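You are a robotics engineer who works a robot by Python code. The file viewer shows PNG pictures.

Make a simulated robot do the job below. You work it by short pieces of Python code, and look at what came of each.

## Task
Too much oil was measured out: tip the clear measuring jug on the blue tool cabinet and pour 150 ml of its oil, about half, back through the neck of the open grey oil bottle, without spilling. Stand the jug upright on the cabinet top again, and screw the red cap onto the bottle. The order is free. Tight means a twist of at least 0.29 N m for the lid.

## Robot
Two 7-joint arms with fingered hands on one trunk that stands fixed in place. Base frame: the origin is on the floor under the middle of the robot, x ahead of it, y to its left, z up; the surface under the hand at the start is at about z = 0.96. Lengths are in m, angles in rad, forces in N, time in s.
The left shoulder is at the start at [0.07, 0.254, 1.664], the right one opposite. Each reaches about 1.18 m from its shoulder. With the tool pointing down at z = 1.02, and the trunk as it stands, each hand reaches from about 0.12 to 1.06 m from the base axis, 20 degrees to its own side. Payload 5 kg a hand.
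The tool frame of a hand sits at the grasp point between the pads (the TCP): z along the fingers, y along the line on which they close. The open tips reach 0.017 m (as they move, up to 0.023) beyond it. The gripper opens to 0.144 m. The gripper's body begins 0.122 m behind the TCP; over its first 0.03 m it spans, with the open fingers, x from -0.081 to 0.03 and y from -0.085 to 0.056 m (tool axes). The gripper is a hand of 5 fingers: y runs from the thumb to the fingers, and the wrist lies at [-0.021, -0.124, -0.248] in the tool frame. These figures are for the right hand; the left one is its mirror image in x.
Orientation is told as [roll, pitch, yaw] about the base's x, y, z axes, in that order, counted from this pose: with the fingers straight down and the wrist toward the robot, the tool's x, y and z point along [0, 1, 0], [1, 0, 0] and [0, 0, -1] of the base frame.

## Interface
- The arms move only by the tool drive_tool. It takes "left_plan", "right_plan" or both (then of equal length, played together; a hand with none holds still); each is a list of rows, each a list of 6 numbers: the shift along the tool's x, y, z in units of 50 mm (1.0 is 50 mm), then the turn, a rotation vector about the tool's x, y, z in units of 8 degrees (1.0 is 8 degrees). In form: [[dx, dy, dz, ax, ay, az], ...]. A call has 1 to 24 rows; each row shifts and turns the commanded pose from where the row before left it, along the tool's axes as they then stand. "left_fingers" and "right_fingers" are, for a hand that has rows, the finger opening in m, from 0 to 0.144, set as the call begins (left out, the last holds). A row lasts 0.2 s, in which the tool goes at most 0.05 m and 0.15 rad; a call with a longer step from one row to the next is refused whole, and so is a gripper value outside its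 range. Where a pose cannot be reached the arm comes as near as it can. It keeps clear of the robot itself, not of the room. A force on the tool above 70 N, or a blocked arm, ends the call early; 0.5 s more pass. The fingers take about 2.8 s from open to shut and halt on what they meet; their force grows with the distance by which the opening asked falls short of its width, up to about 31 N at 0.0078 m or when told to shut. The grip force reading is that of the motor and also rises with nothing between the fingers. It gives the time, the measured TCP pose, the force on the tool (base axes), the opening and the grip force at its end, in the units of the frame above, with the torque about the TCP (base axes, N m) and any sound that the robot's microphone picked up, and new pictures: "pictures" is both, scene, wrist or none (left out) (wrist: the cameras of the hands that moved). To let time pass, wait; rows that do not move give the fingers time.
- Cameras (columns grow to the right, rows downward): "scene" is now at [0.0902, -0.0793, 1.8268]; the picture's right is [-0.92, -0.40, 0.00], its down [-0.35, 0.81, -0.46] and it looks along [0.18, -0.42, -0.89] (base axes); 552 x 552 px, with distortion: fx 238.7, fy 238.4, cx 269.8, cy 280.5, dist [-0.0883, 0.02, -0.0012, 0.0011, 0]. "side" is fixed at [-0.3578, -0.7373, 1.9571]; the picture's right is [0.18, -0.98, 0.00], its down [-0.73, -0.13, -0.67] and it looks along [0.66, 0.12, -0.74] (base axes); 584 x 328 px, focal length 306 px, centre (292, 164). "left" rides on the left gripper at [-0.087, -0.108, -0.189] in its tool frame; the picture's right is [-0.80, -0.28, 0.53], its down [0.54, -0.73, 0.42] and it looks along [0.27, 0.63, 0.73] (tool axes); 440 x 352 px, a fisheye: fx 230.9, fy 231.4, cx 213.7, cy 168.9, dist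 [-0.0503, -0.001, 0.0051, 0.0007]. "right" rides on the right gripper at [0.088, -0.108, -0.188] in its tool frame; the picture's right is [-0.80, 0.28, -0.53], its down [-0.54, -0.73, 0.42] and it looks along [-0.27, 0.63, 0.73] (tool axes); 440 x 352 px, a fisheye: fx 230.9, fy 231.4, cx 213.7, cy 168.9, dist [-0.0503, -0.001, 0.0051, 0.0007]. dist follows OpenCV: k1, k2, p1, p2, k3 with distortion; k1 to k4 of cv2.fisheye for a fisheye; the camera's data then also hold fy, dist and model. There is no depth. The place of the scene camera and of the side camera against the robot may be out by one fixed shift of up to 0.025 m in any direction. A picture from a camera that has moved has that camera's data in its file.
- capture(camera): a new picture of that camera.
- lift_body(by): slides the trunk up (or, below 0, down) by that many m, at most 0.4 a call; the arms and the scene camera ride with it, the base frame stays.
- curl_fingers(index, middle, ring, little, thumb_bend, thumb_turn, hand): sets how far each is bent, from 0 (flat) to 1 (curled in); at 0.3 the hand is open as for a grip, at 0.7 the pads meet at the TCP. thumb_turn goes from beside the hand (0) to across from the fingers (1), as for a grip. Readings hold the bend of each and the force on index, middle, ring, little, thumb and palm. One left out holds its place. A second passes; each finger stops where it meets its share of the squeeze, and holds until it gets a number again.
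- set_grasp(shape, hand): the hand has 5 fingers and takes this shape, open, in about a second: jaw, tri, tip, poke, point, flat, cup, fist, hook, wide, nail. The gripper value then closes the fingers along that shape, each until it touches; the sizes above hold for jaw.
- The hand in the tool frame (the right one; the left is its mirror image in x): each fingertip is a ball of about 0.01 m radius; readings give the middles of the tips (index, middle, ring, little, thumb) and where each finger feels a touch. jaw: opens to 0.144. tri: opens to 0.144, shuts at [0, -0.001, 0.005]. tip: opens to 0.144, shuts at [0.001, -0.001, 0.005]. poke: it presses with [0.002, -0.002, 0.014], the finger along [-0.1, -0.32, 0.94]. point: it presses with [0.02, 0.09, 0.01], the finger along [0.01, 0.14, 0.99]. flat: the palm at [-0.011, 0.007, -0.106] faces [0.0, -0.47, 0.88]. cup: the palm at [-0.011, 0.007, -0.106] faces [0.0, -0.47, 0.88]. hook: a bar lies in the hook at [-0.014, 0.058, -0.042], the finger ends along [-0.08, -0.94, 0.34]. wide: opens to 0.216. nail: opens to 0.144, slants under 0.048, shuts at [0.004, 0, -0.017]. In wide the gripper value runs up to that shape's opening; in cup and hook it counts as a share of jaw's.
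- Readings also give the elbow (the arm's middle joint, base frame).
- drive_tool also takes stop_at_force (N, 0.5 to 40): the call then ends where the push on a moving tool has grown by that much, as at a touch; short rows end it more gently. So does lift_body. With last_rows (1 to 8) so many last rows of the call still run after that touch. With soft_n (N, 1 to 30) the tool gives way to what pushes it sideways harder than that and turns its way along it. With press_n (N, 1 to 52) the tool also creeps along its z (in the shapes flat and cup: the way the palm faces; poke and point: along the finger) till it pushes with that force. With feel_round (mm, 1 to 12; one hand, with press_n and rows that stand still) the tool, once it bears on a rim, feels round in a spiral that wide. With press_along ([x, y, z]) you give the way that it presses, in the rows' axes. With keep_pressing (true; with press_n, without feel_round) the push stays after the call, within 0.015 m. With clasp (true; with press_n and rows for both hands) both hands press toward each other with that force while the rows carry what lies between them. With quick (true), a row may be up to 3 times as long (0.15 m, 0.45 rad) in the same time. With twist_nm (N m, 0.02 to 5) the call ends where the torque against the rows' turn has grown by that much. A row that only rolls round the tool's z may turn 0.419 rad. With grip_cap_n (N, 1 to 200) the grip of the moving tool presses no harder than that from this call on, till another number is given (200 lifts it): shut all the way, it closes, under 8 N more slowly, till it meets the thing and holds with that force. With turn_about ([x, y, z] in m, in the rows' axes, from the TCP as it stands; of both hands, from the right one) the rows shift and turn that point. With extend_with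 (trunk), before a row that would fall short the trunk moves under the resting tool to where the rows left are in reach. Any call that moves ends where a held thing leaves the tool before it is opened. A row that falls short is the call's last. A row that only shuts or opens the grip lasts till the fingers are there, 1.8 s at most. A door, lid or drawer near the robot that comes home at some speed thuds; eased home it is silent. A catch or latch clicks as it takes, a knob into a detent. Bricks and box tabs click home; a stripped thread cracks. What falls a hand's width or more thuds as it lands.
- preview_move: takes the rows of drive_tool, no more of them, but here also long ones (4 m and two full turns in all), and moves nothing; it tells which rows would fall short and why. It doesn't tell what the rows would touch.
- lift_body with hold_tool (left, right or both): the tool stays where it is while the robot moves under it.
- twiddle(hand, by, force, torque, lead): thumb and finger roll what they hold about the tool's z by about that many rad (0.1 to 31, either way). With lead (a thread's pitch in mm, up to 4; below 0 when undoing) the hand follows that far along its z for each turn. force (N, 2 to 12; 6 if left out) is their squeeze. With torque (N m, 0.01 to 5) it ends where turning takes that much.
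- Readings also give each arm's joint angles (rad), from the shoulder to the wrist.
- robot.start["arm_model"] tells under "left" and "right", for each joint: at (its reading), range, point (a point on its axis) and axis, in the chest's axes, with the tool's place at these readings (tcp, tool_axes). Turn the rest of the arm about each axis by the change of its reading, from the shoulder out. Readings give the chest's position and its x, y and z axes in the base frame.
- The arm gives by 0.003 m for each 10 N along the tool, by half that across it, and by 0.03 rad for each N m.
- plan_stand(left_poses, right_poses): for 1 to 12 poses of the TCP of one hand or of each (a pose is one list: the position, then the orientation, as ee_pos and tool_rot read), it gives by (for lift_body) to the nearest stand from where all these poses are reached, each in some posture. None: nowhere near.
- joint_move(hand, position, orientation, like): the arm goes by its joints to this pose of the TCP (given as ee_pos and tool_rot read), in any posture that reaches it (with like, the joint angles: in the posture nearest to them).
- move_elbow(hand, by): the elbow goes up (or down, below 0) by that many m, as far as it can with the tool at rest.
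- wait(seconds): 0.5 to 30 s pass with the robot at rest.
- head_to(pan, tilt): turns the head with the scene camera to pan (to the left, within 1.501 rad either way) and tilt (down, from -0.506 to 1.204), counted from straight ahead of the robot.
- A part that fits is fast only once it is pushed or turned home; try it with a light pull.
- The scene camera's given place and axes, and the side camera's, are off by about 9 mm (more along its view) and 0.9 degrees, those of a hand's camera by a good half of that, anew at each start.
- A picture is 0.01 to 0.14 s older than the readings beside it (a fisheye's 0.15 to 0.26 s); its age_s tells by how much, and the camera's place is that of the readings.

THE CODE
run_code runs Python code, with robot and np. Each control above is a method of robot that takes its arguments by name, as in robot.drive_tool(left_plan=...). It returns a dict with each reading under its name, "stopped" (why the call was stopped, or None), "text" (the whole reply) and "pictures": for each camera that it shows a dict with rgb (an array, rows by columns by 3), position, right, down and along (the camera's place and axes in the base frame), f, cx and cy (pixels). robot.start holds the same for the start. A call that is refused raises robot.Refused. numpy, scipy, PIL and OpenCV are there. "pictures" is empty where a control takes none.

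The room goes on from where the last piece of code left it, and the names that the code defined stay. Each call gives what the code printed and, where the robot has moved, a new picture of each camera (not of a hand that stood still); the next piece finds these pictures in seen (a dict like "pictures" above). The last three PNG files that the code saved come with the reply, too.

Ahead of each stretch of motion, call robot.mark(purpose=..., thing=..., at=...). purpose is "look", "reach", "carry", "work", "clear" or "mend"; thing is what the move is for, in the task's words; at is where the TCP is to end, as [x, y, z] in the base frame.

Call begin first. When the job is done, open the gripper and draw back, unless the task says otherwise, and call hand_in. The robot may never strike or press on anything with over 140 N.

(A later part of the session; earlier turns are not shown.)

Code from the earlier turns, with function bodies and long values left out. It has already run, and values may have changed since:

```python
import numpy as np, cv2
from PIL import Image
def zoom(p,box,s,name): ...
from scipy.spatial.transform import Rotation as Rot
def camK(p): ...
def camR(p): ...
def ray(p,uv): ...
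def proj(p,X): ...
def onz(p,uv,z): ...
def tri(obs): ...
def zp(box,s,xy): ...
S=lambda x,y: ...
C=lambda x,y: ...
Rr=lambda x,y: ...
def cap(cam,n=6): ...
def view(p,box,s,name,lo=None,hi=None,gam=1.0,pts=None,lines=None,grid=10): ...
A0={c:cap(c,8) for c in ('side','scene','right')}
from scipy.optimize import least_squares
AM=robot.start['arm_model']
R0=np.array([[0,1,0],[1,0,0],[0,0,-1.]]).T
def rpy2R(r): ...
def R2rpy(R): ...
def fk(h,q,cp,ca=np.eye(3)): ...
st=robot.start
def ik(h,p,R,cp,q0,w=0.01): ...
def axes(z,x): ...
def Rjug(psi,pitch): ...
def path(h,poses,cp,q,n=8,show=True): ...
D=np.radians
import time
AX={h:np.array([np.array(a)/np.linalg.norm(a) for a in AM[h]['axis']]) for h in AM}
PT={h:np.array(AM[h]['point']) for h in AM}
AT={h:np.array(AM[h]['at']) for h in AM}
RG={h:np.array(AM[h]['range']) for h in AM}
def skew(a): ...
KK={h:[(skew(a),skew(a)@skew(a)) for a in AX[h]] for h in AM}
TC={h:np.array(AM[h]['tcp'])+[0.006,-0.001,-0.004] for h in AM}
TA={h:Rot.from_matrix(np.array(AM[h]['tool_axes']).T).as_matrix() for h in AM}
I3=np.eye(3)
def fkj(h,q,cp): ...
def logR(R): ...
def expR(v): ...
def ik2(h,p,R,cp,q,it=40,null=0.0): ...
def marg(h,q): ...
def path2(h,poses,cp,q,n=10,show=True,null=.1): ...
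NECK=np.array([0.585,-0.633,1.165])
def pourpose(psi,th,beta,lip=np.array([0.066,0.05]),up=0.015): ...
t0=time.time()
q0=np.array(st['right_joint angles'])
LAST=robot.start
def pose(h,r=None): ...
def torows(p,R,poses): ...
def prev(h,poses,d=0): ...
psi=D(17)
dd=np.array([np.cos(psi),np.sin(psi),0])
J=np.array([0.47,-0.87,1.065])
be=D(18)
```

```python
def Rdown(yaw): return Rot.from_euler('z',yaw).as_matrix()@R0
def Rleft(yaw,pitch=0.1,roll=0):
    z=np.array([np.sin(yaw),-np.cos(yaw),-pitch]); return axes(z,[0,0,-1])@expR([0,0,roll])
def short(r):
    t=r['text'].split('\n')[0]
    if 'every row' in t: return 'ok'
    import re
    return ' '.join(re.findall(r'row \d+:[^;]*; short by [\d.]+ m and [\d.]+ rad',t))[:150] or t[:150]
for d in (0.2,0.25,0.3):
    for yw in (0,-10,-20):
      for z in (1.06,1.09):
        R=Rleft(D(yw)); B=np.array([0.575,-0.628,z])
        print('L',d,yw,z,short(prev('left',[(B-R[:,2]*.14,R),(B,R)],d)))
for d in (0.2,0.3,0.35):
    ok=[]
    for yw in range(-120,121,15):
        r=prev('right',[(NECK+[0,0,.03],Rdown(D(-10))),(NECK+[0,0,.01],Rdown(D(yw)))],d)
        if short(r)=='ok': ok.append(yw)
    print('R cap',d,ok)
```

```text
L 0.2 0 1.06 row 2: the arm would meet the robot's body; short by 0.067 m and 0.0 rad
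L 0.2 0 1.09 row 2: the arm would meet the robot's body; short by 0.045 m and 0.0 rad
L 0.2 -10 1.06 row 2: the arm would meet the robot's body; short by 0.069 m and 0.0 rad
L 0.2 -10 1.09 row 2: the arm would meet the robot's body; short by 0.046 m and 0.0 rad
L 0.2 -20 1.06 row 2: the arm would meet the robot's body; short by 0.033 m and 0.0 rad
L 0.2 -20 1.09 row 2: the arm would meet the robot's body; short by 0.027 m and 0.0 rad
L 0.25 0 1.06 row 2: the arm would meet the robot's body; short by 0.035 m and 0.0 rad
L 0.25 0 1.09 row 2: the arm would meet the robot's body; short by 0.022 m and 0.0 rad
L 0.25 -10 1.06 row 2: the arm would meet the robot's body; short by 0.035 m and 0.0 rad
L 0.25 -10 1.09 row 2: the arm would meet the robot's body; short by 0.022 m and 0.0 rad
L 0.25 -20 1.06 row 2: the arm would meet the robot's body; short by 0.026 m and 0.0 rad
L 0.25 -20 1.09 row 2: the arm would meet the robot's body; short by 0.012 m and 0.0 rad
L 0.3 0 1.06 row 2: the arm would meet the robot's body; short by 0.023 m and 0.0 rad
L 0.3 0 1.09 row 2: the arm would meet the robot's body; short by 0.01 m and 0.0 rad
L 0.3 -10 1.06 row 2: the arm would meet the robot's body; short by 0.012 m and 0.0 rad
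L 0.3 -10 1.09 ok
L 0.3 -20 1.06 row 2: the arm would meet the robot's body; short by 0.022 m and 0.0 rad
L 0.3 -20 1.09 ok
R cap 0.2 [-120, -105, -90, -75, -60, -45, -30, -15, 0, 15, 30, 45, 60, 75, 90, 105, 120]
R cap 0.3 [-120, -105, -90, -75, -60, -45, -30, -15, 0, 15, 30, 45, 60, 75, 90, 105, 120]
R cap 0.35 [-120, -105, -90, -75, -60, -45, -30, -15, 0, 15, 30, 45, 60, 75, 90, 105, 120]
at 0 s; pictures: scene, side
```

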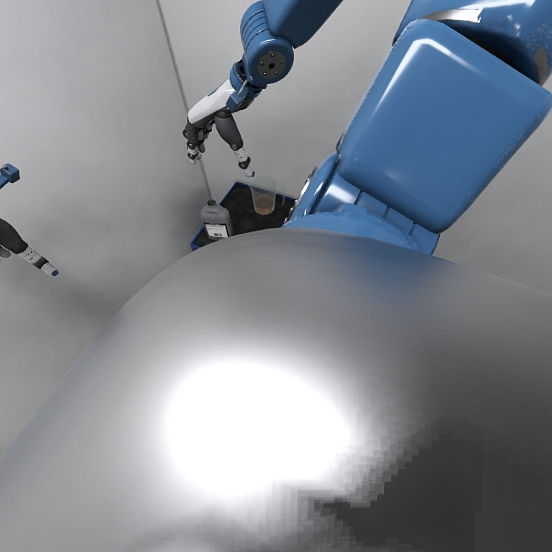

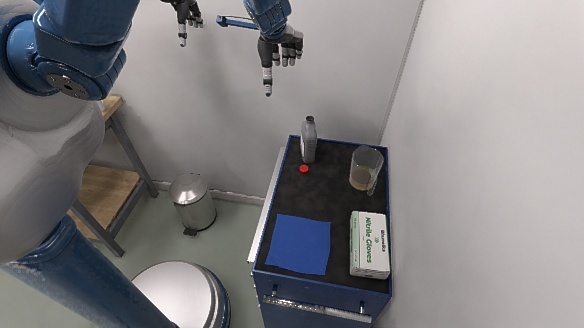

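```python
def rd(r,keys=('ee_pos','tool_rot','ft_force','ft_torque','gripper_width','grip_force','finger forces','joint angles','elbow'),hs=('right','left')):
    global LAST; LAST=r
    print('t',r['clock'],'stopped',r['stopped'],'chest',r.get('chest position'))
    for h in hs: print(h,{k:r.get(h+'_'+k) for k in keys})
robot.mark(purpose='reach',thing='clear measuring jug',at=[0.429,-0.538,1.30])
r=robot.lift_body(by=-0.15); rd(r); print(r['text'])
A1={c:cap(c,6) for c in ('side','scene','right','left')}
view(A1['right'],(40,150,340,352),4,'a.png',gam=.8,grid=20)
view(A1['scene'],(170,120,320,260),7,'b.png',gam=.8)
```

```text
t 2.4 stopped None chest [0.0072, -0.0035, 1.5135]
right {'ee_pos': [0.4281, -0.5394, 1.3006], 'tool_rot': [0.001, 0.002, -0.001], 'ft_force': [0.3, -0.9, -0.7], 'ft_torque': [0.01, 0.02, -0.01], 'gripper_width': 0.1438, 'grip_force': 0.0, 'finger forces': [0.1, 0.0, 0.1, 0.0, 0.0, 0.0], 'joint angles': [0.281, 2.487, -0.843, 2.429, 1.407, -0.112, 0.726], 'elbow': [-0.008, -0.5612, 1.8627]}
left {'ee_pos': [0.7463, -0.123, 1.249], 'tool_rot': [0.002, 0.003, 0.003], 'ft_force': [-0.4, -0.4, -0.6], 'ft_torque': [-0.01, 0.0, -0.01], 'gripper_width': 0.1436, 'grip_force': 0.2, 'finger forces': [0.0, 0.0, 0.1, 0.0, 0.0, 0.1], 'joint angles': [1.424, 0.222, -1.429, 1.695, 0.799, -1.6, 1.405], 'elbow': [0.5312, 0.3214, 1.4486]}
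clock: 2.4
left_ee_pos: [0.7463, -0.123, 1.249]
left_tool_rot: [0.002, 0.003, 0.003]
left_ft_force: [-0.4, -0.4, -0.6]
left_ft_torque: [-0.01, 0.0, -0.01]
left_gripper_width: 0.1436
left_grip_force: 0.2
left_shape: jaw
left_bend: [0.3, 0.3, 0.3, 0.3, 0.3, 0.97]
left_finger forces: [0.0, 0.0, 0.1, 0.0, 0.0, 0.1]
left_fingertips: [[-0.0088, 0.0812, 0.0044], [0.0167, 0.0819, 0.0065], [0.0389, 0.0838, -0.0005], [0.0604, 0.0801, -0.0261], [0.0006, -0.0829, 0.0031]]
left_joint angles: [1.424, 0.222, -1.429, 1.695, 0.799, -1.6, 1.405]
left_elbow: [0.5312, 0.3214, 1.4486]
right_ee_pos: [0.4281, -0.5394, 1.3006]
right_tool_rot: [0.001, 0.002, -0.001]
right_ft_force: [0.3, -0.9, -0.7]
right_ft_torque: [0.01, 0.02, -0.01]
right_gripper_width: 0.1438
right_grip_force: 0.0
right_shape: jaw
right_bend: [0.3, 0.3, 0.3, 0.3, 0.3, 0.97]
right_finger forces: [0.1, 0.0, 0.1, 0.0, 0.0, 0.0]
right_fingertips: [[0.009, 0.0818, 0.0046], [-0.0163, 0.0821, 0.0063], [-0.0387, 0.0827, 0.0], [-0.0605, 0.0796, -0.0265], [-0.0002, -0.0836, 0.0029]]
right_joint angles: [0.281, 2.487, -0.843, 2.429, 1.407, -0.112, 0.726]
right_elbow: [-0.008, -0.5612, 1.8627]
trunk travel left (down, up): [-0.612, 0.328]
chest position: [0.0072, -0.0035, 1.5135]
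chest axes: [[1.0, 0.0002, -0.0043], [-0.0002, 1.0, 0.002], [0.0043, -0.002, 1.0]]
head pan, tilt: [-1.164, 1.087]
at 2 s; pictures: scene, right, left, side, a.png, b.png
```

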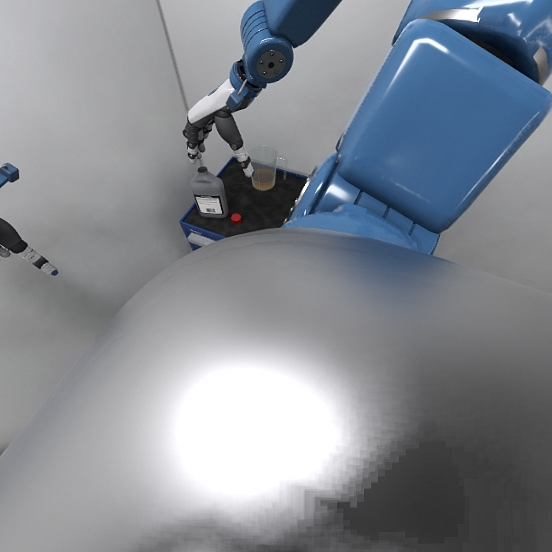

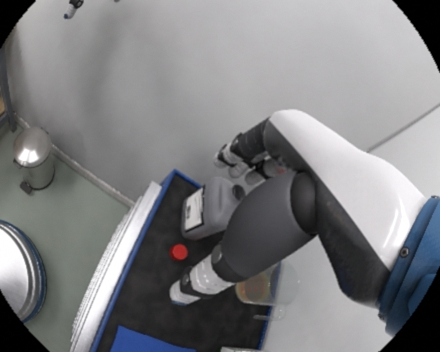

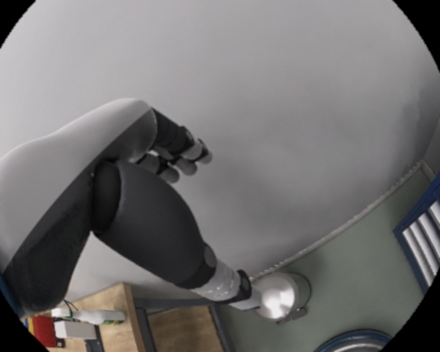

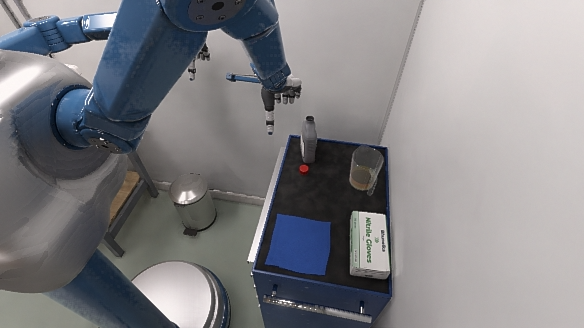

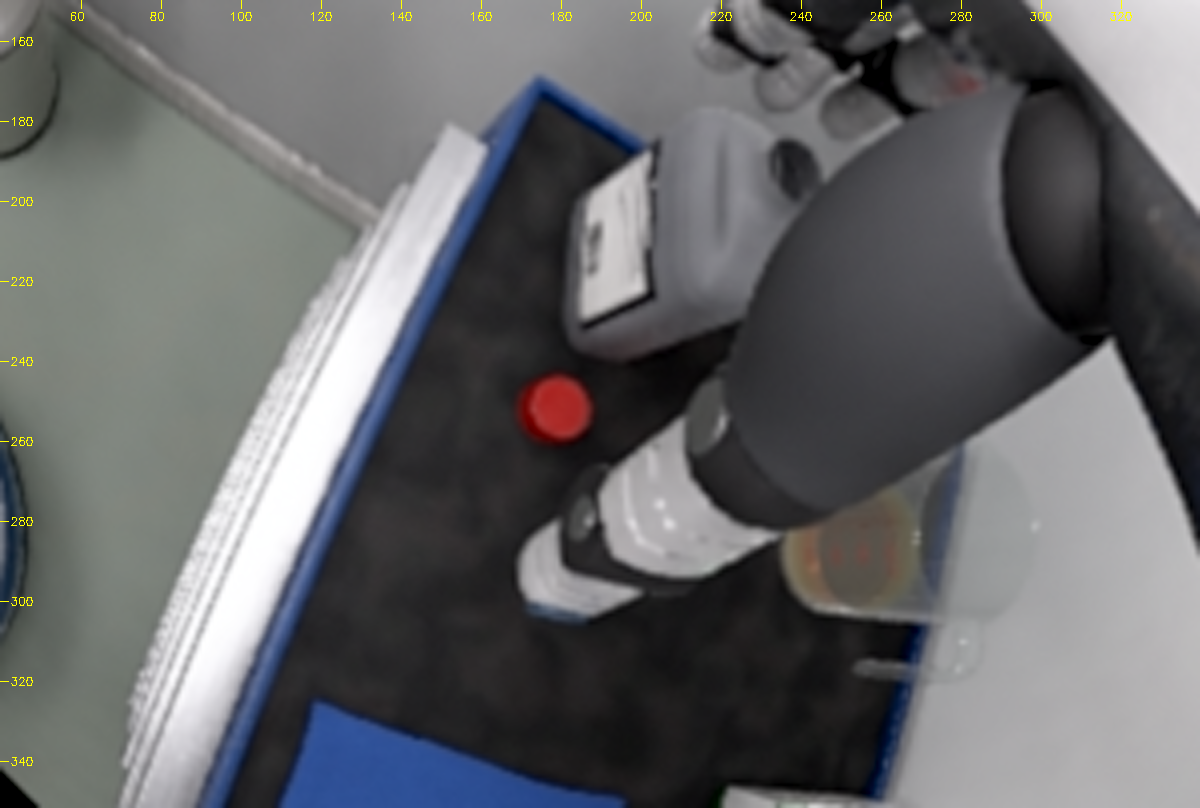

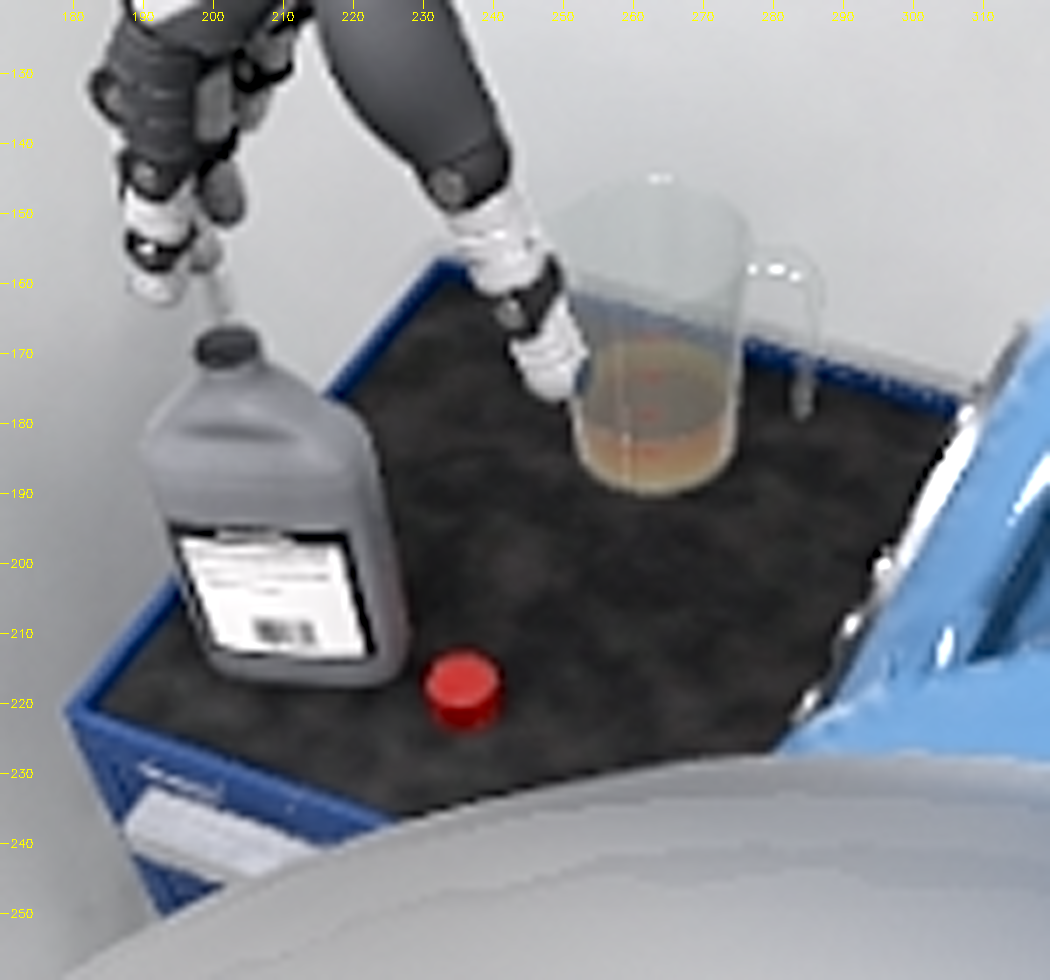

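```python
ST1=LAST
def tips(h,r):
    p,R=pose(h,r); return np.array(r[h+'_fingertips'])@R.T+p
G=(0,255,0); RED=(255,0,0); CY=(0,255,255)
a=view(A0['side'],(165,0,315,105),6,None,gam=.8,pts=[(tips('right',st),G),(tips('left',st),G)])
b=view(A1['side'],(165,45,315,150),6,None,gam=.8,pts=[(tips('right',ST1),G),(tips('left',ST1),G)])
Image.fromarray(np.vstack([a,b])).save('a.png')
a=view(A1['scene'],(175,120,275,190),9,None,gam=.9,pts=[(tips('right',ST1),G)])
b=view(A1['scene'],(0,225,100,295),9,None,gam=.9,pts=[(tips('left',ST1),G)])
Image.fromarray(np.vstack([a,b])).save('b.png')
a=view(A1['right'],(150,110,330,320),4,None,gam=.8,pts=[(tips('right',ST1),G)],grid=20)
b=view(A1['left'],(110,110,290,320),4,None,gam=.8,pts=[(tips('left',ST1),G)],grid=20)
Image.fromarray(np.hstack([a,b])).save('c.png')
print(proj(A1['right'],tips('left',ST1)))
```

```text
[[119.3285  -3.1213]
 [112.5401  -5.7088]
 [108.2325 -10.5426]
 [105.1796 -20.4705]
 [ 71.1476  11.1482]]
at 2 s; pictures: a.png, b.png, c.png
```

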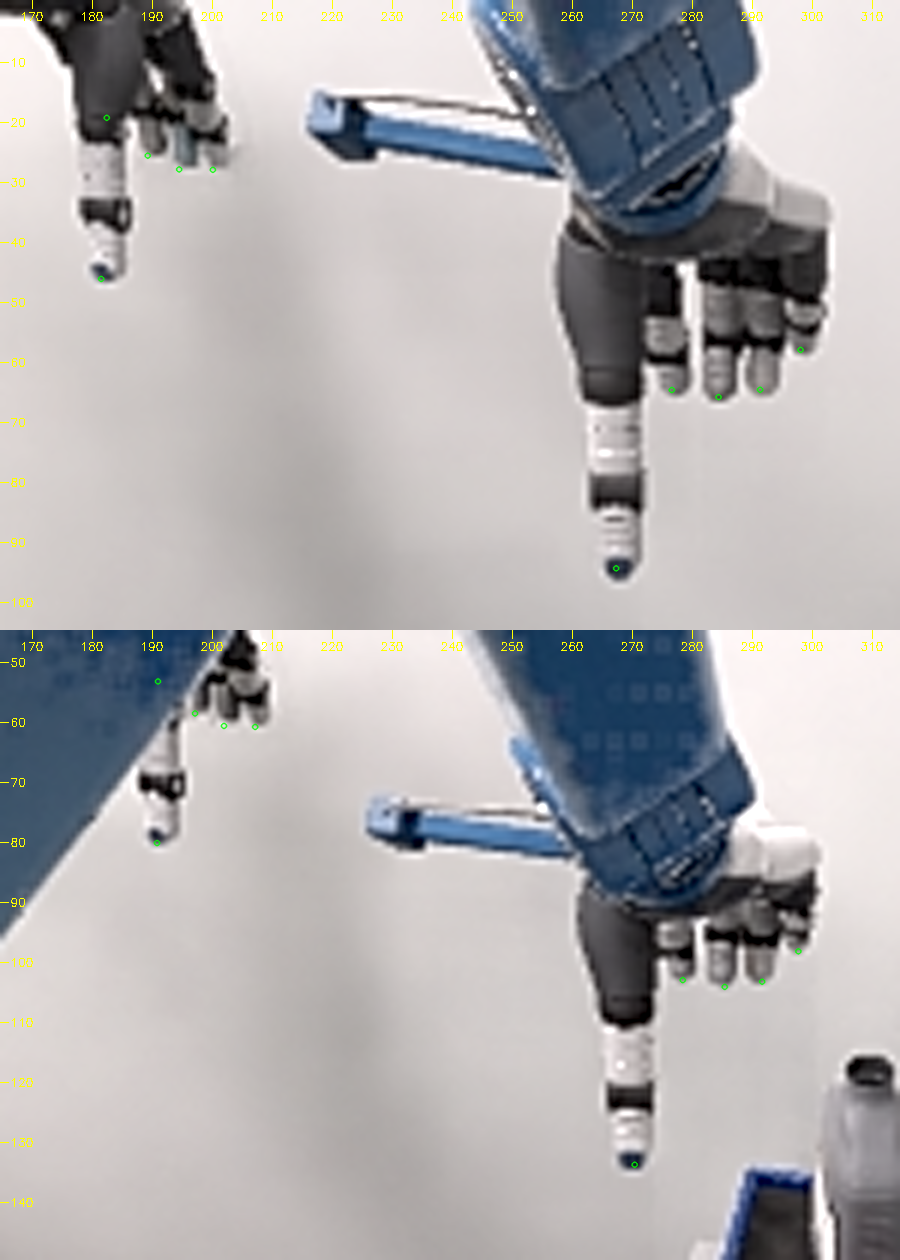

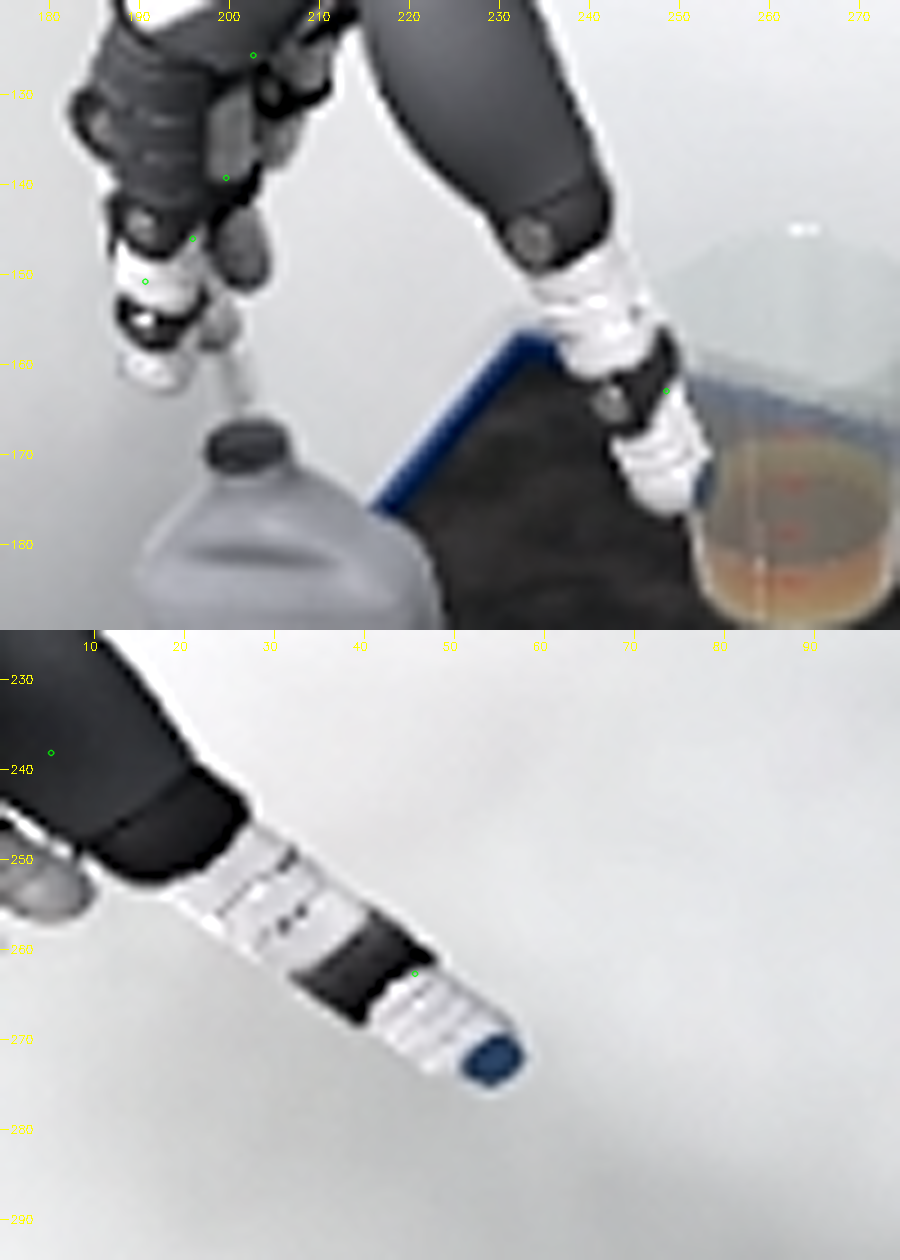

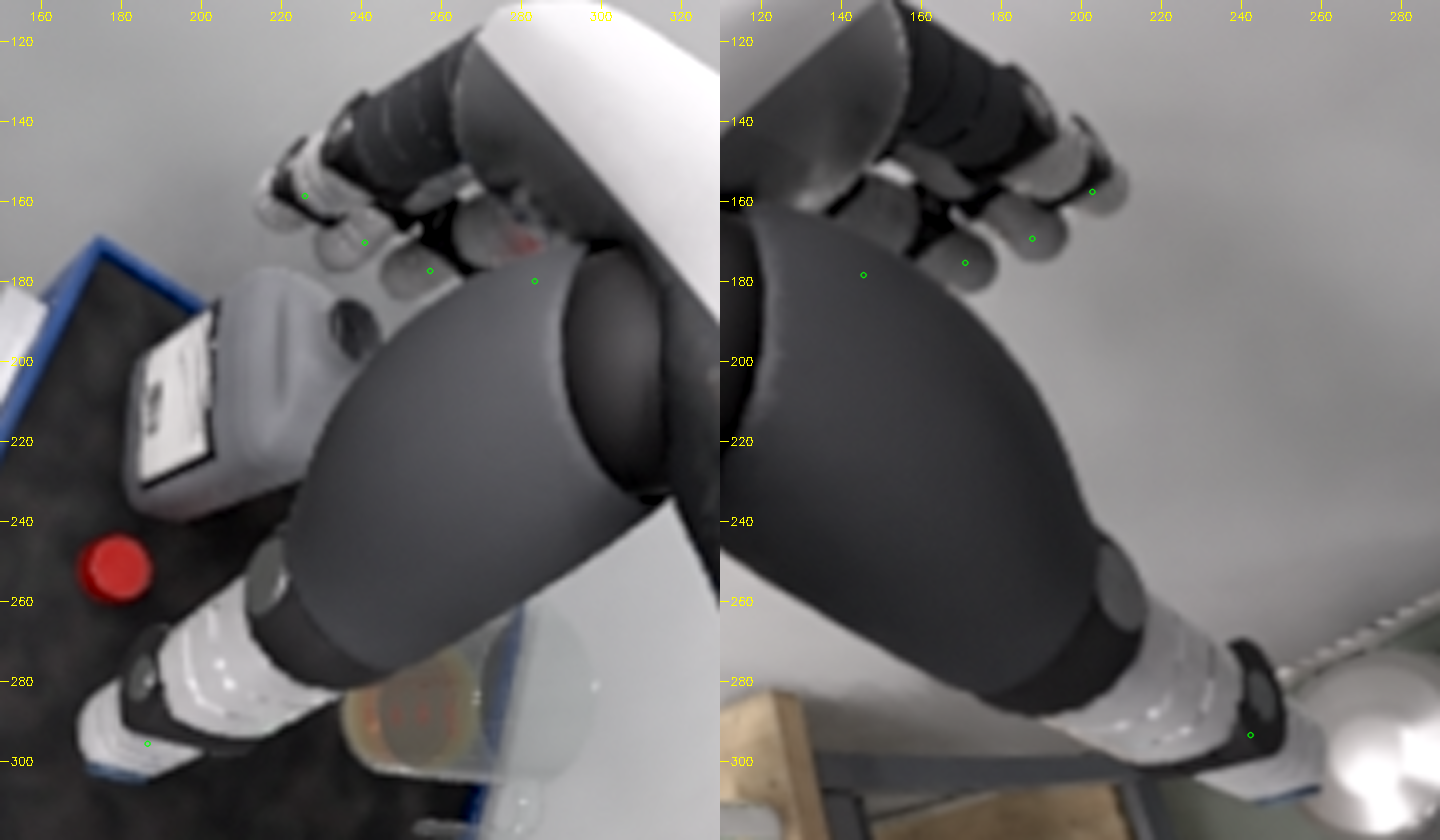

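```python
CAMS=['side','scene','right','left']
CAL={c:np.zeros(6) for c in CAMS}
def corr(p,c,x=None):
    x=CAL[c] if x is None else x; R=camR(p); q=dict(p)
    q['position']=p['position']+R@x[:3]; R2=R@expR(x[3:]); q['right'],q['down'],q['along']=R2.T
    return q
OBS=[]  # (picture, cam, name or fixed point, uv, sigma)
def ob(A,c,n,uv,s=0.7): OBS.append((A[c],c,n,np.array(uv,float),s))
tr0,tl0,tr1,tl1=tips('right',st),tips('left',st),tips('right',ST1),tips('left',ST1)
for X,uv in zip([tr0[0],tr0[1],tr0[2],tr0[4],tl0[4],tl0[0]],[(276.4,62.2),(284.4,63.4),(291.8,62.4),(267.6,92.6),(182,43.8),(200.5,25)]): ob(A0,'side',X,uv,1.5)
for X,uv in zip([tr1[0],tr1[1],tr1[2],tr1[4],tl1[4],tl1[0]],[(278.2,100.4),(285.2,101.4),(291.6,100.6),(269.8,131.5),(191.3,78),(207.3,58.3)]): ob(A1,'side',X,uv,1.5)
for X,uv in zip([tr1[0],tr1[1],tr1[2],tr1[4],tl1[4]],[(191.8,159.4),(198.4,155),(201.5,148),(248.5,172),(51.5,269.6)]): ob(A1,'scene',X,uv,1.5)
for X,uv in zip([tr1[0],tr1[1],tr1[2],tr1[4]],[(222,160),(236,170),(252.5,178),(182,293)]): ob(A1,'right',X,uv,4)
for X,uv in zip([tl1[0],tl1[1],tl1[2],tl1[4]],[(204.5,156.5),(189,167.5),(172,175.5),(247,291)]): ob(A1,'left',X,uv,4)
r1=lambda x,y:zp((40,150),4,(x,y)); c1=lambda x,y:zp((170,120),7,(x,y))
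for n,s_,c_,r_,c2,r2 in [('neck',(309.5,118),C(290,366)[1],Rr(607,212)[1],c1(227,347),r1(797,169)),
   ('cap',(303.5,167.9),None,Rr(398,437)[1],c1(464,679),r1(561,407)),
   ('k1',S(250,179)[1],C(145,657)[1],Rr(385,95)[1],c1(72,712),r1(539,80)),
   ('k2',S(737,238)[1],C(468,225)[1],None,c1(444,260),None),
   ('cla',S(188,570)[1],None,Rr(150,725)[1],None,r1(315,702)),
   ('clb',S(454,610)[1],None,Rr(467,843)[1],None,r1(626,800)),
   ('hb',(369.4,194.5),(282.4,204.4),Rr(718,718)[1],c1(801,415),r1(858,666)),
   ('box',S(563,556)[1],None,Rr(580,838)[1],None,r1(724,790))]:
    sg=1.2 if n in('hb','box') else .6
    for A,c,uv in ((A0,'side',s_),(A0,'scene',c_),(A0,'right',r_),(A1,'scene',c2),(A1,'right',r2)):
        if uv is not None: ob(A,c,n,uv,sg)
PTS={}
def ba(show=True):
    names=sorted({o[2] for o in OBS if isinstance(o[2],str)})
    for n in names:
        if n not in PTS: PTS[n]=tri([(corr(o[0],o[1]),o[3]) for o in OBS if isinstance(o[2],str) and o[2]==n])[0]
    def f(x):
        cal={c:x[6*i:6*i+6] for i,c in enumerate(CAMS)}; sh=x[24:27]; X={n:x[27+3*i:30+3*i] for i,n in enumerate(names)}
        res=[(proj(corr(p,c,cal[c]),X[n] if isinstance(n,str) else n)-uv)/s for p,c,n,uv,s in OBS]
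        pr=[sh/.012]
        for c in CAMS:
            t=cal[c][:3]-(camR(A0[c]).T@sh if c in('side','scene') else 0); k=1 if c in('side','scene') else .55
            pr+= [t/(np.array([.005,.005,.009])*k),cal[c][3:]/(D(.6)*k)]
        return np.concatenate(res+pr)
    x0=np.r_[np.concatenate([CAL[c] for c in CAMS]),np.zeros(3),np.concatenate([PTS[n] for n in names])]
    s=least_squares(f,x0,loss='soft_l1',x_scale=.01); x=s.x; sd=np.sqrt(np.diag(np.linalg.inv(s.jac.T@s.jac)))
    for i,c in enumerate(CAMS): CAL[c]=x[6*i:6*i+6]; print(c,CAL[c][:3],np.degrees(CAL[c][3:]))
    for i,n in enumerate(names): PTS[n]=x[27+3*i:30+3*i]; print(n,PTS[n],sd[27+3*i:30+3*i])
    if show: print([(o[1],o[2] if isinstance(o[2],str) else 'tip',np.round(s.fun[2*i:2*i+2]*o[4],1).tolist()) for i,o in enumerate(OBS) if np.abs(s.fun[2*i:2*i+2]).max()>1.2])
ba()
```

```text
side [ 0.0023 -0.0023 -0.0121] [-0.6778 -0.0968  0.0462]
scene [ 0.0046 -0.0129 -0.0127] [ 0.2401 -0.4319 -0.1752]
right [ 0.0044 -0.0008 -0.0054] [-0.2012 -0.0878 -0.0311]
left [-0.0015  0.0007 -0.0004] [-0.0377 -0.0599  0.0393]
box [ 0.2755 -0.8324  0.9985] [0.0046 0.0119 0.0187]
cap [ 0.4789 -0.6358  0.9809] [0.0037 0.003  0.0056]
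cla [ 0.2452 -0.5706  0.9675] [0.0033 0.0027 0.0066]
clb [ 0.2471 -0.7752  0.968 ] [0.0035 0.004  0.0064]
hb [ 0.3846 -0.9123  0.9852] [0.0046 0.0062 0.0077]
k1 [ 0.6862 -0.5373  0.9645] [0.0054 0.0028 0.0067]
k2 [ 0.6852 -0.9921  0.9642] [0.0078 0.0065 0.0083]
neck [ 0.5853 -0.6387  1.1675] [0.0038 0.0026 0.0039]
[('side', 'box', [-4.5, 2.2]), ('right', 'box', [3.7, -0.4])]
at 2 s; pictures: none, as the robot has not moved
```

```python
OBS[:]=[o for o in OBS if not(isinstance(o[2],str) and o[2]=='box')]
def circ(c,r,n=48,R=np.eye(3)):
    t=np.linspace(0,2*np.pi,n+1); return np.array(c)+(np.c_[np.cos(t),np.sin(t),0*t]*r)@R.T
def jugwire(J,T=None):
    R=Rot.from_euler('z',J['yaw']).as_matrix(); c=np.array([J['x'],J['y'],J['z']])
    if T is not None: c,R=T
    H=J['H']; L=[circ([0,0,0],J['r0']),circ([0,0,H],J['r1']),circ([0,0,J['lev']],J['r0']+(J['r1']-J['r0'])*J['lev']/H-.002)]
    a=J.get('sa',.55); r1=J['r1']
    L.append(np.array([[r1*np.cos(a),r1*np.sin(a),H],[r1+J['sp'],0,H+J.get('sz',0)],[r1*np.cos(a),-r1*np.sin(a),H]]))
    L.append(np.array([[-r1,0,H-J['ht']],[-J['ho']+.01,0,H-J['ht']],[-J['ho'],0,H-J['ht']-.01],[-J['ho'],0,J['hb']]]))
    return [(l@R.T+c,G) for l in L]
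JUG=dict(x=.470,y=-.879,z=.962,yaw=D(20),H=.14,r0=.049,r1=.056,lev=.042,sp=.012,ht=.012,ho=.092,hb=.025)
def showjug():
    W=jugwire(JUG)
    a=view(corr(A0['side'],'side'),(340,135,400,205),10,None,gam=.8,lines=W)
    b=view(corr(A1['scene'],'scene'),(238,135,298,205),10,None,gam=1.2,lines=W)
    Image.fromarray(np.hstack([a,b])).save('a.png')
    a=view(corr(A1['right'],'right'),(225,252,310,330),8,None,gam=1,lines=W)
    b=view(corr(A0['scene'],'scene'),(228,155,313,233),8,None,gam=1.2,lines=W)
    Image.fromarray(np.hstack([a,b])).save('b.png')
showjug()
s=corr(A0['side'],'side')
print([onz(s,S(*q)[1],z) for q,z in (((563,556),1.03),((731,566),1.03),((750,868),1.03),((560,835),1.03),((548,590),.962),((552,875),.962),((738,897),.962),((757,982),.966),((66,852),.966))])
```

```text
[array([ 0.2669, -0.8449,  1.03  ]), array([ 0.2798, -0.9638,  1.03  ]), array([ 0.058 , -0.9708,  1.03  ]), array([ 0.0583, -0.8535,  1.03  ]), array([ 0.2801, -0.8427,  0.962 ]), array([ 0.0603, -0.8578,  0.962 ]), array([ 0.0674, -0.9792,  0.962 ]), array([ 0.0129, -0.9887,  0.966 ]), array([ 0.0164, -0.5364,  0.966 ])]
at 2 s; pictures: a.png, b.png
```

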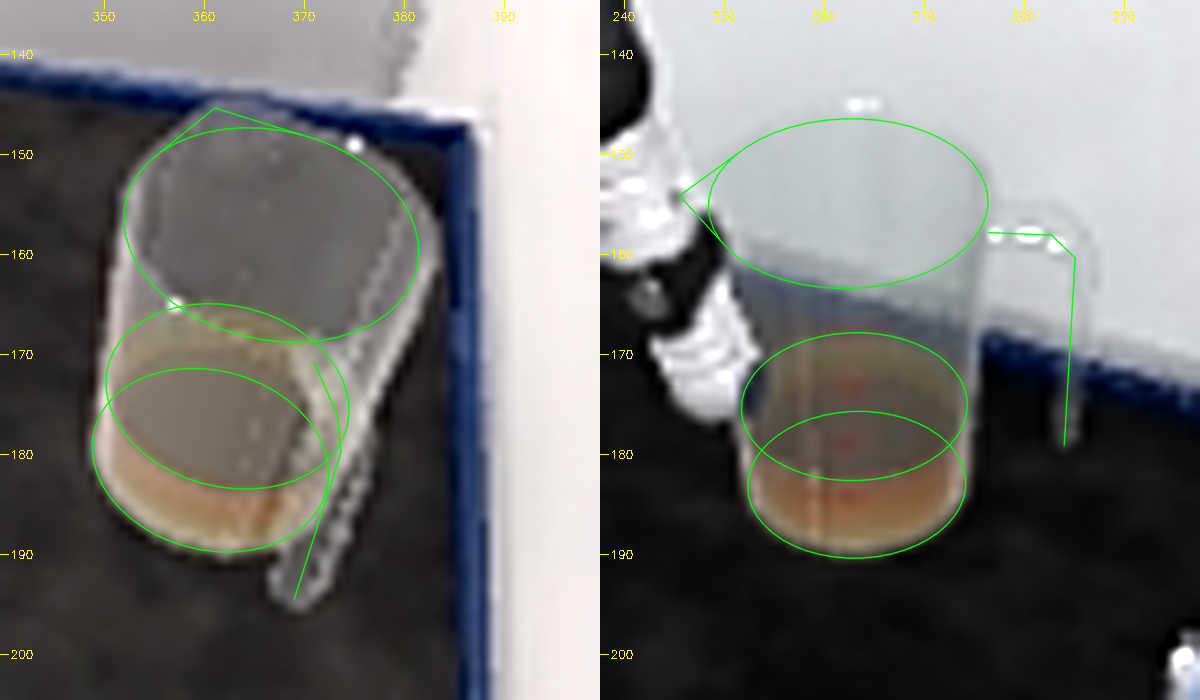

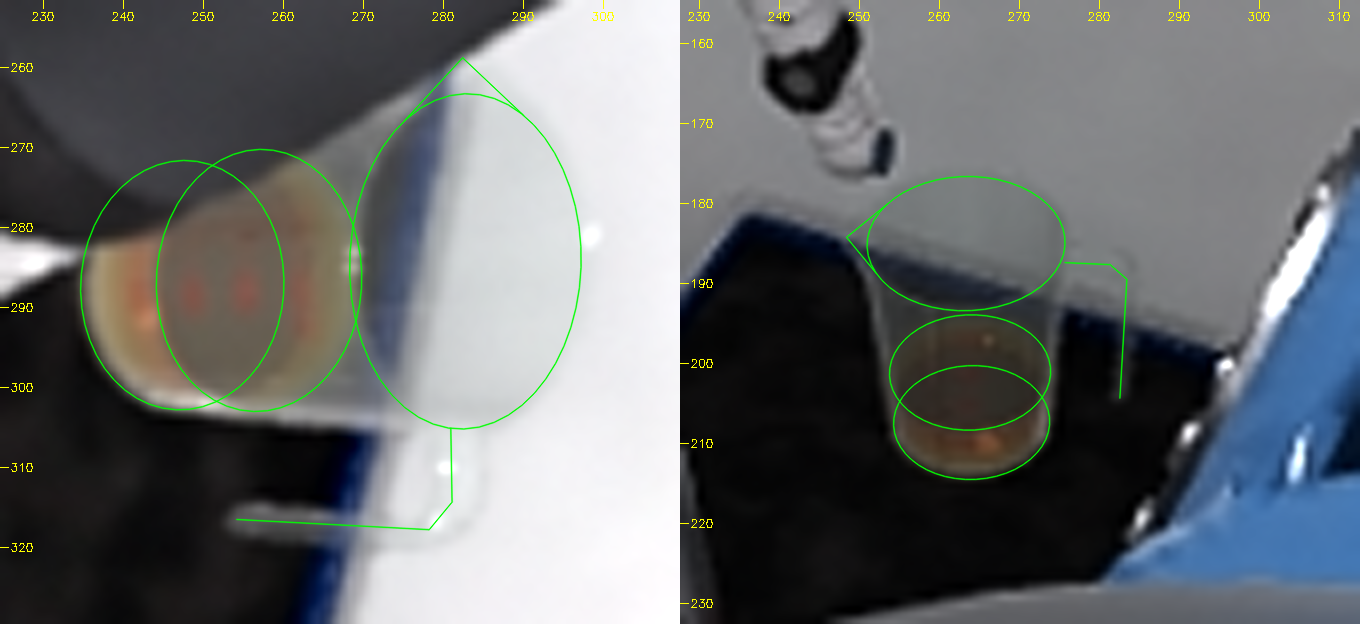

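```python
JUG.update(x=.470,y=-.882,H=.145,ho=.094,ht=.012)
a=view(A0['side'],(360,0,440,170),6,None,gam=2.0,lo=100,hi=230)
b=view(A0['scene'],(145,0,225,170),6,None,gam=1.5,lo=90,hi=170)
c=view(A1['right'],(355,40,435,210),6,None,gam=1.5,lo=100,hi=220)
Image.fromarray(np.hstack([a,b,c])).save('a.png')
def darkline(p,rows,c0,c1):
    g=p['f32'].mean(2); out=[]
    for v in rows:
        cc=int(np.interp(v,[rows[0],rows[-1]],[c0,c1])); s=g[v,cc-6:cc+7]; s=s-np.linspace(s[0],s[-1],13); w=np.clip(-s,0,None)**2
        out.append((cc-6+(w*np.arange(13)).sum()/w.sum(),v))
    return out
Ls=[]
for p,c,L in ((A0['side'],'side',darkline(A0['side'],list(range(10,131,20)),420,381)),(A0['scene'],'scene',darkline(A0['scene'],list(range(5,106,20)),158,185)),(A1['scene'],'scene',darkline(A1['scene'],list(range(5,106,20)),161,187)),(A1['right'],'right',darkline(A1['right'],list(range(115,147,10)),424,379))):
    q=corr(p,c); d=ray(q,L); az=np.arctan2(d[:,1],d[:,0]); print(c,np.degrees(az)); Ls.append((q['position'][:2],np.median(az)))
A_=np.array([[-np.sin(a),np.cos(a)] for _,a in Ls]); b_=np.array([A_[i]@Ls[i][0] for i in range(len(Ls))]); X=np.linalg.lstsq(A_,b_,rcond=None)[0]; print(X,A_@X-b_)
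```

```text
side [-11.4891 -11.4494 -11.3688 -11.3148 -11.2777 -11.314  -11.1712]
scene [-48.2813 -48.2753 -48.2569 -48.2206 -48.2827 -48.2694]
scene [-48.3002 -48.3055 -48.2978 -48.3109 -48.2716 -48.2611]
right [-43.0451 -43.0387 -43.0373 -43.0786]
[ 0.8967 -0.9928] [ 0.0001  0.      0.0003 -0.0004]
at 2 s; pictures: a.png
```

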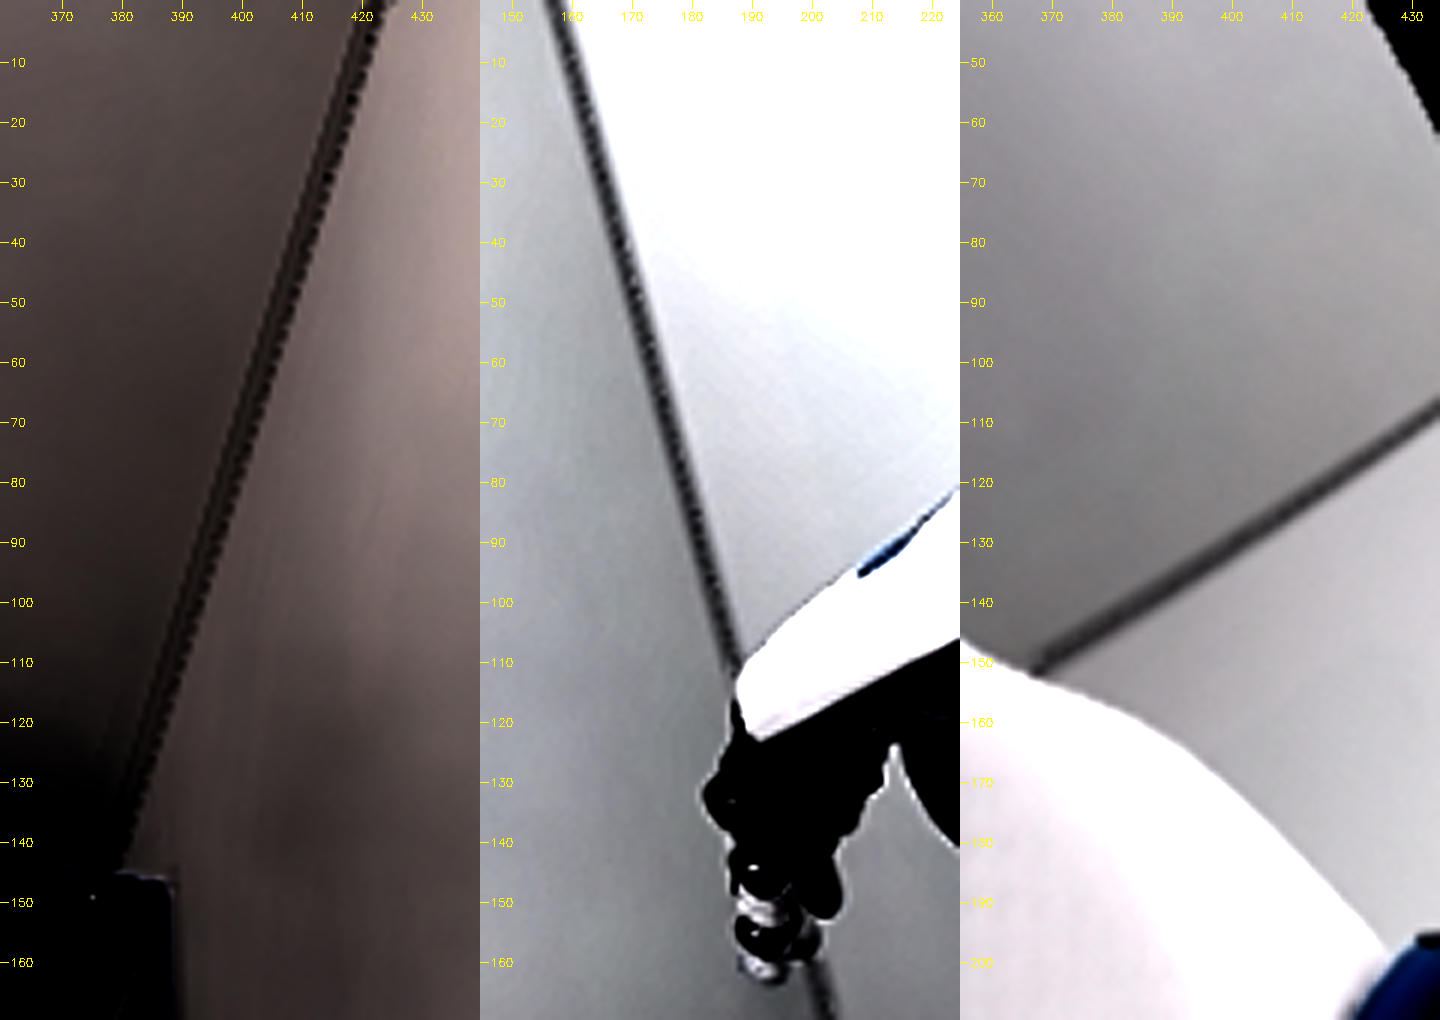

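```python
def rrect(a,b,r,n=5):
    P=[]
    for k,(sx,sy) in enumerate(((1,1),(-1,1),(-1,-1),(1,-1))):
        for t in np.linspace(0,np.pi/2,n)+k*np.pi/2: P.append([sx*(a-r)+r*np.cos(t),sy*(b-r)+r*np.sin(t),0])
    return np.array(P+P[:1])
BOT=dict(x=.583,y=-.638,yaw=D(8),a=.056,b=.03,h=.15)
def botwire():
    R=Rot.from_euler('z',BOT['yaw']).as_matrix(); c=np.array([BOT['x'],BOT['y'],.962])
    return [((rrect(BOT['a'],BOT['b'],.014)+[0,0,h])@R.T+c,G) for h in (0.003,BOT['h'])]+[(circ(PTS['neck'],.016),CY),(circ(PTS['cap'],.019),CY),(circ(PTS['cap']-[0,0,.018],.019),CY)]
W=botwire()
a=view(corr(A0['side'],'side'),(290,108,330,182),9,None,gam=.8,lines=W)
b=view(corr(A1['scene'],'scene'),(183,158,248,232),9,None,gam=.8,lines=W)
c=view(corr(A0['right'],'right'),(148,192,213,266),9,None,gam=.8,lines=W)
Image.fromarray(np.hstack([a,b,c])).save('a.png')
sc=corr(A1['scene'],'scene'); rc=corr(A1['right'],'right'); p,R=pose('right',ST1)
def intool(cam,uv,xt):
    o=R.T@(cam['position']-p); d=R.T@ray(cam,uv); return o+d*(xt-o[0])/d[0]
for n,u1,u2 in (('PIP',(190.3,144.5),(236,141.5)),('thumbMCP',(233.6,146),(216.5,254)),('thumbIP',(242.5,164),(185.5,279))):
    X,e=tri([(sc,u1),(rc,u2)]); print(n,R.T@(X-p),e)
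pts=[]
for L,col in (([[0.02,y,z] for y,z in ((.103,0),(.103,-.05),(.056,-.122),(.056,-.152))],RED),([[0.02,.007+.88*s,-.106+.47*s] for s in np.linspace(-.06,.05,5)],G),([[0,.098*np.sin(t),-.098*np.cos(t)] for t in np.linspace(-.6,.7,20)],CY)):
    pts.append((np.array(L)@R.T+p,col))
view(sc,(175,60,275,185),8,'b.png',gam=.8,lines=pts)
```

```text
PIP [ 0.0222  0.0623 -0.0488] [array([0.3, 0.3]), array([ 0.5, -0.7])]
thumbMCP [ 0.0209 -0.0619 -0.0733] [array([ 0.3, -0. ]), array([-0.2, -1. ])]
thumbIP [ 0.0146 -0.0758 -0.0267] [array([ 0.2, -0. ]), array([-0.2, -0.6])]
at 2 s; pictures: a.png, b.png
```

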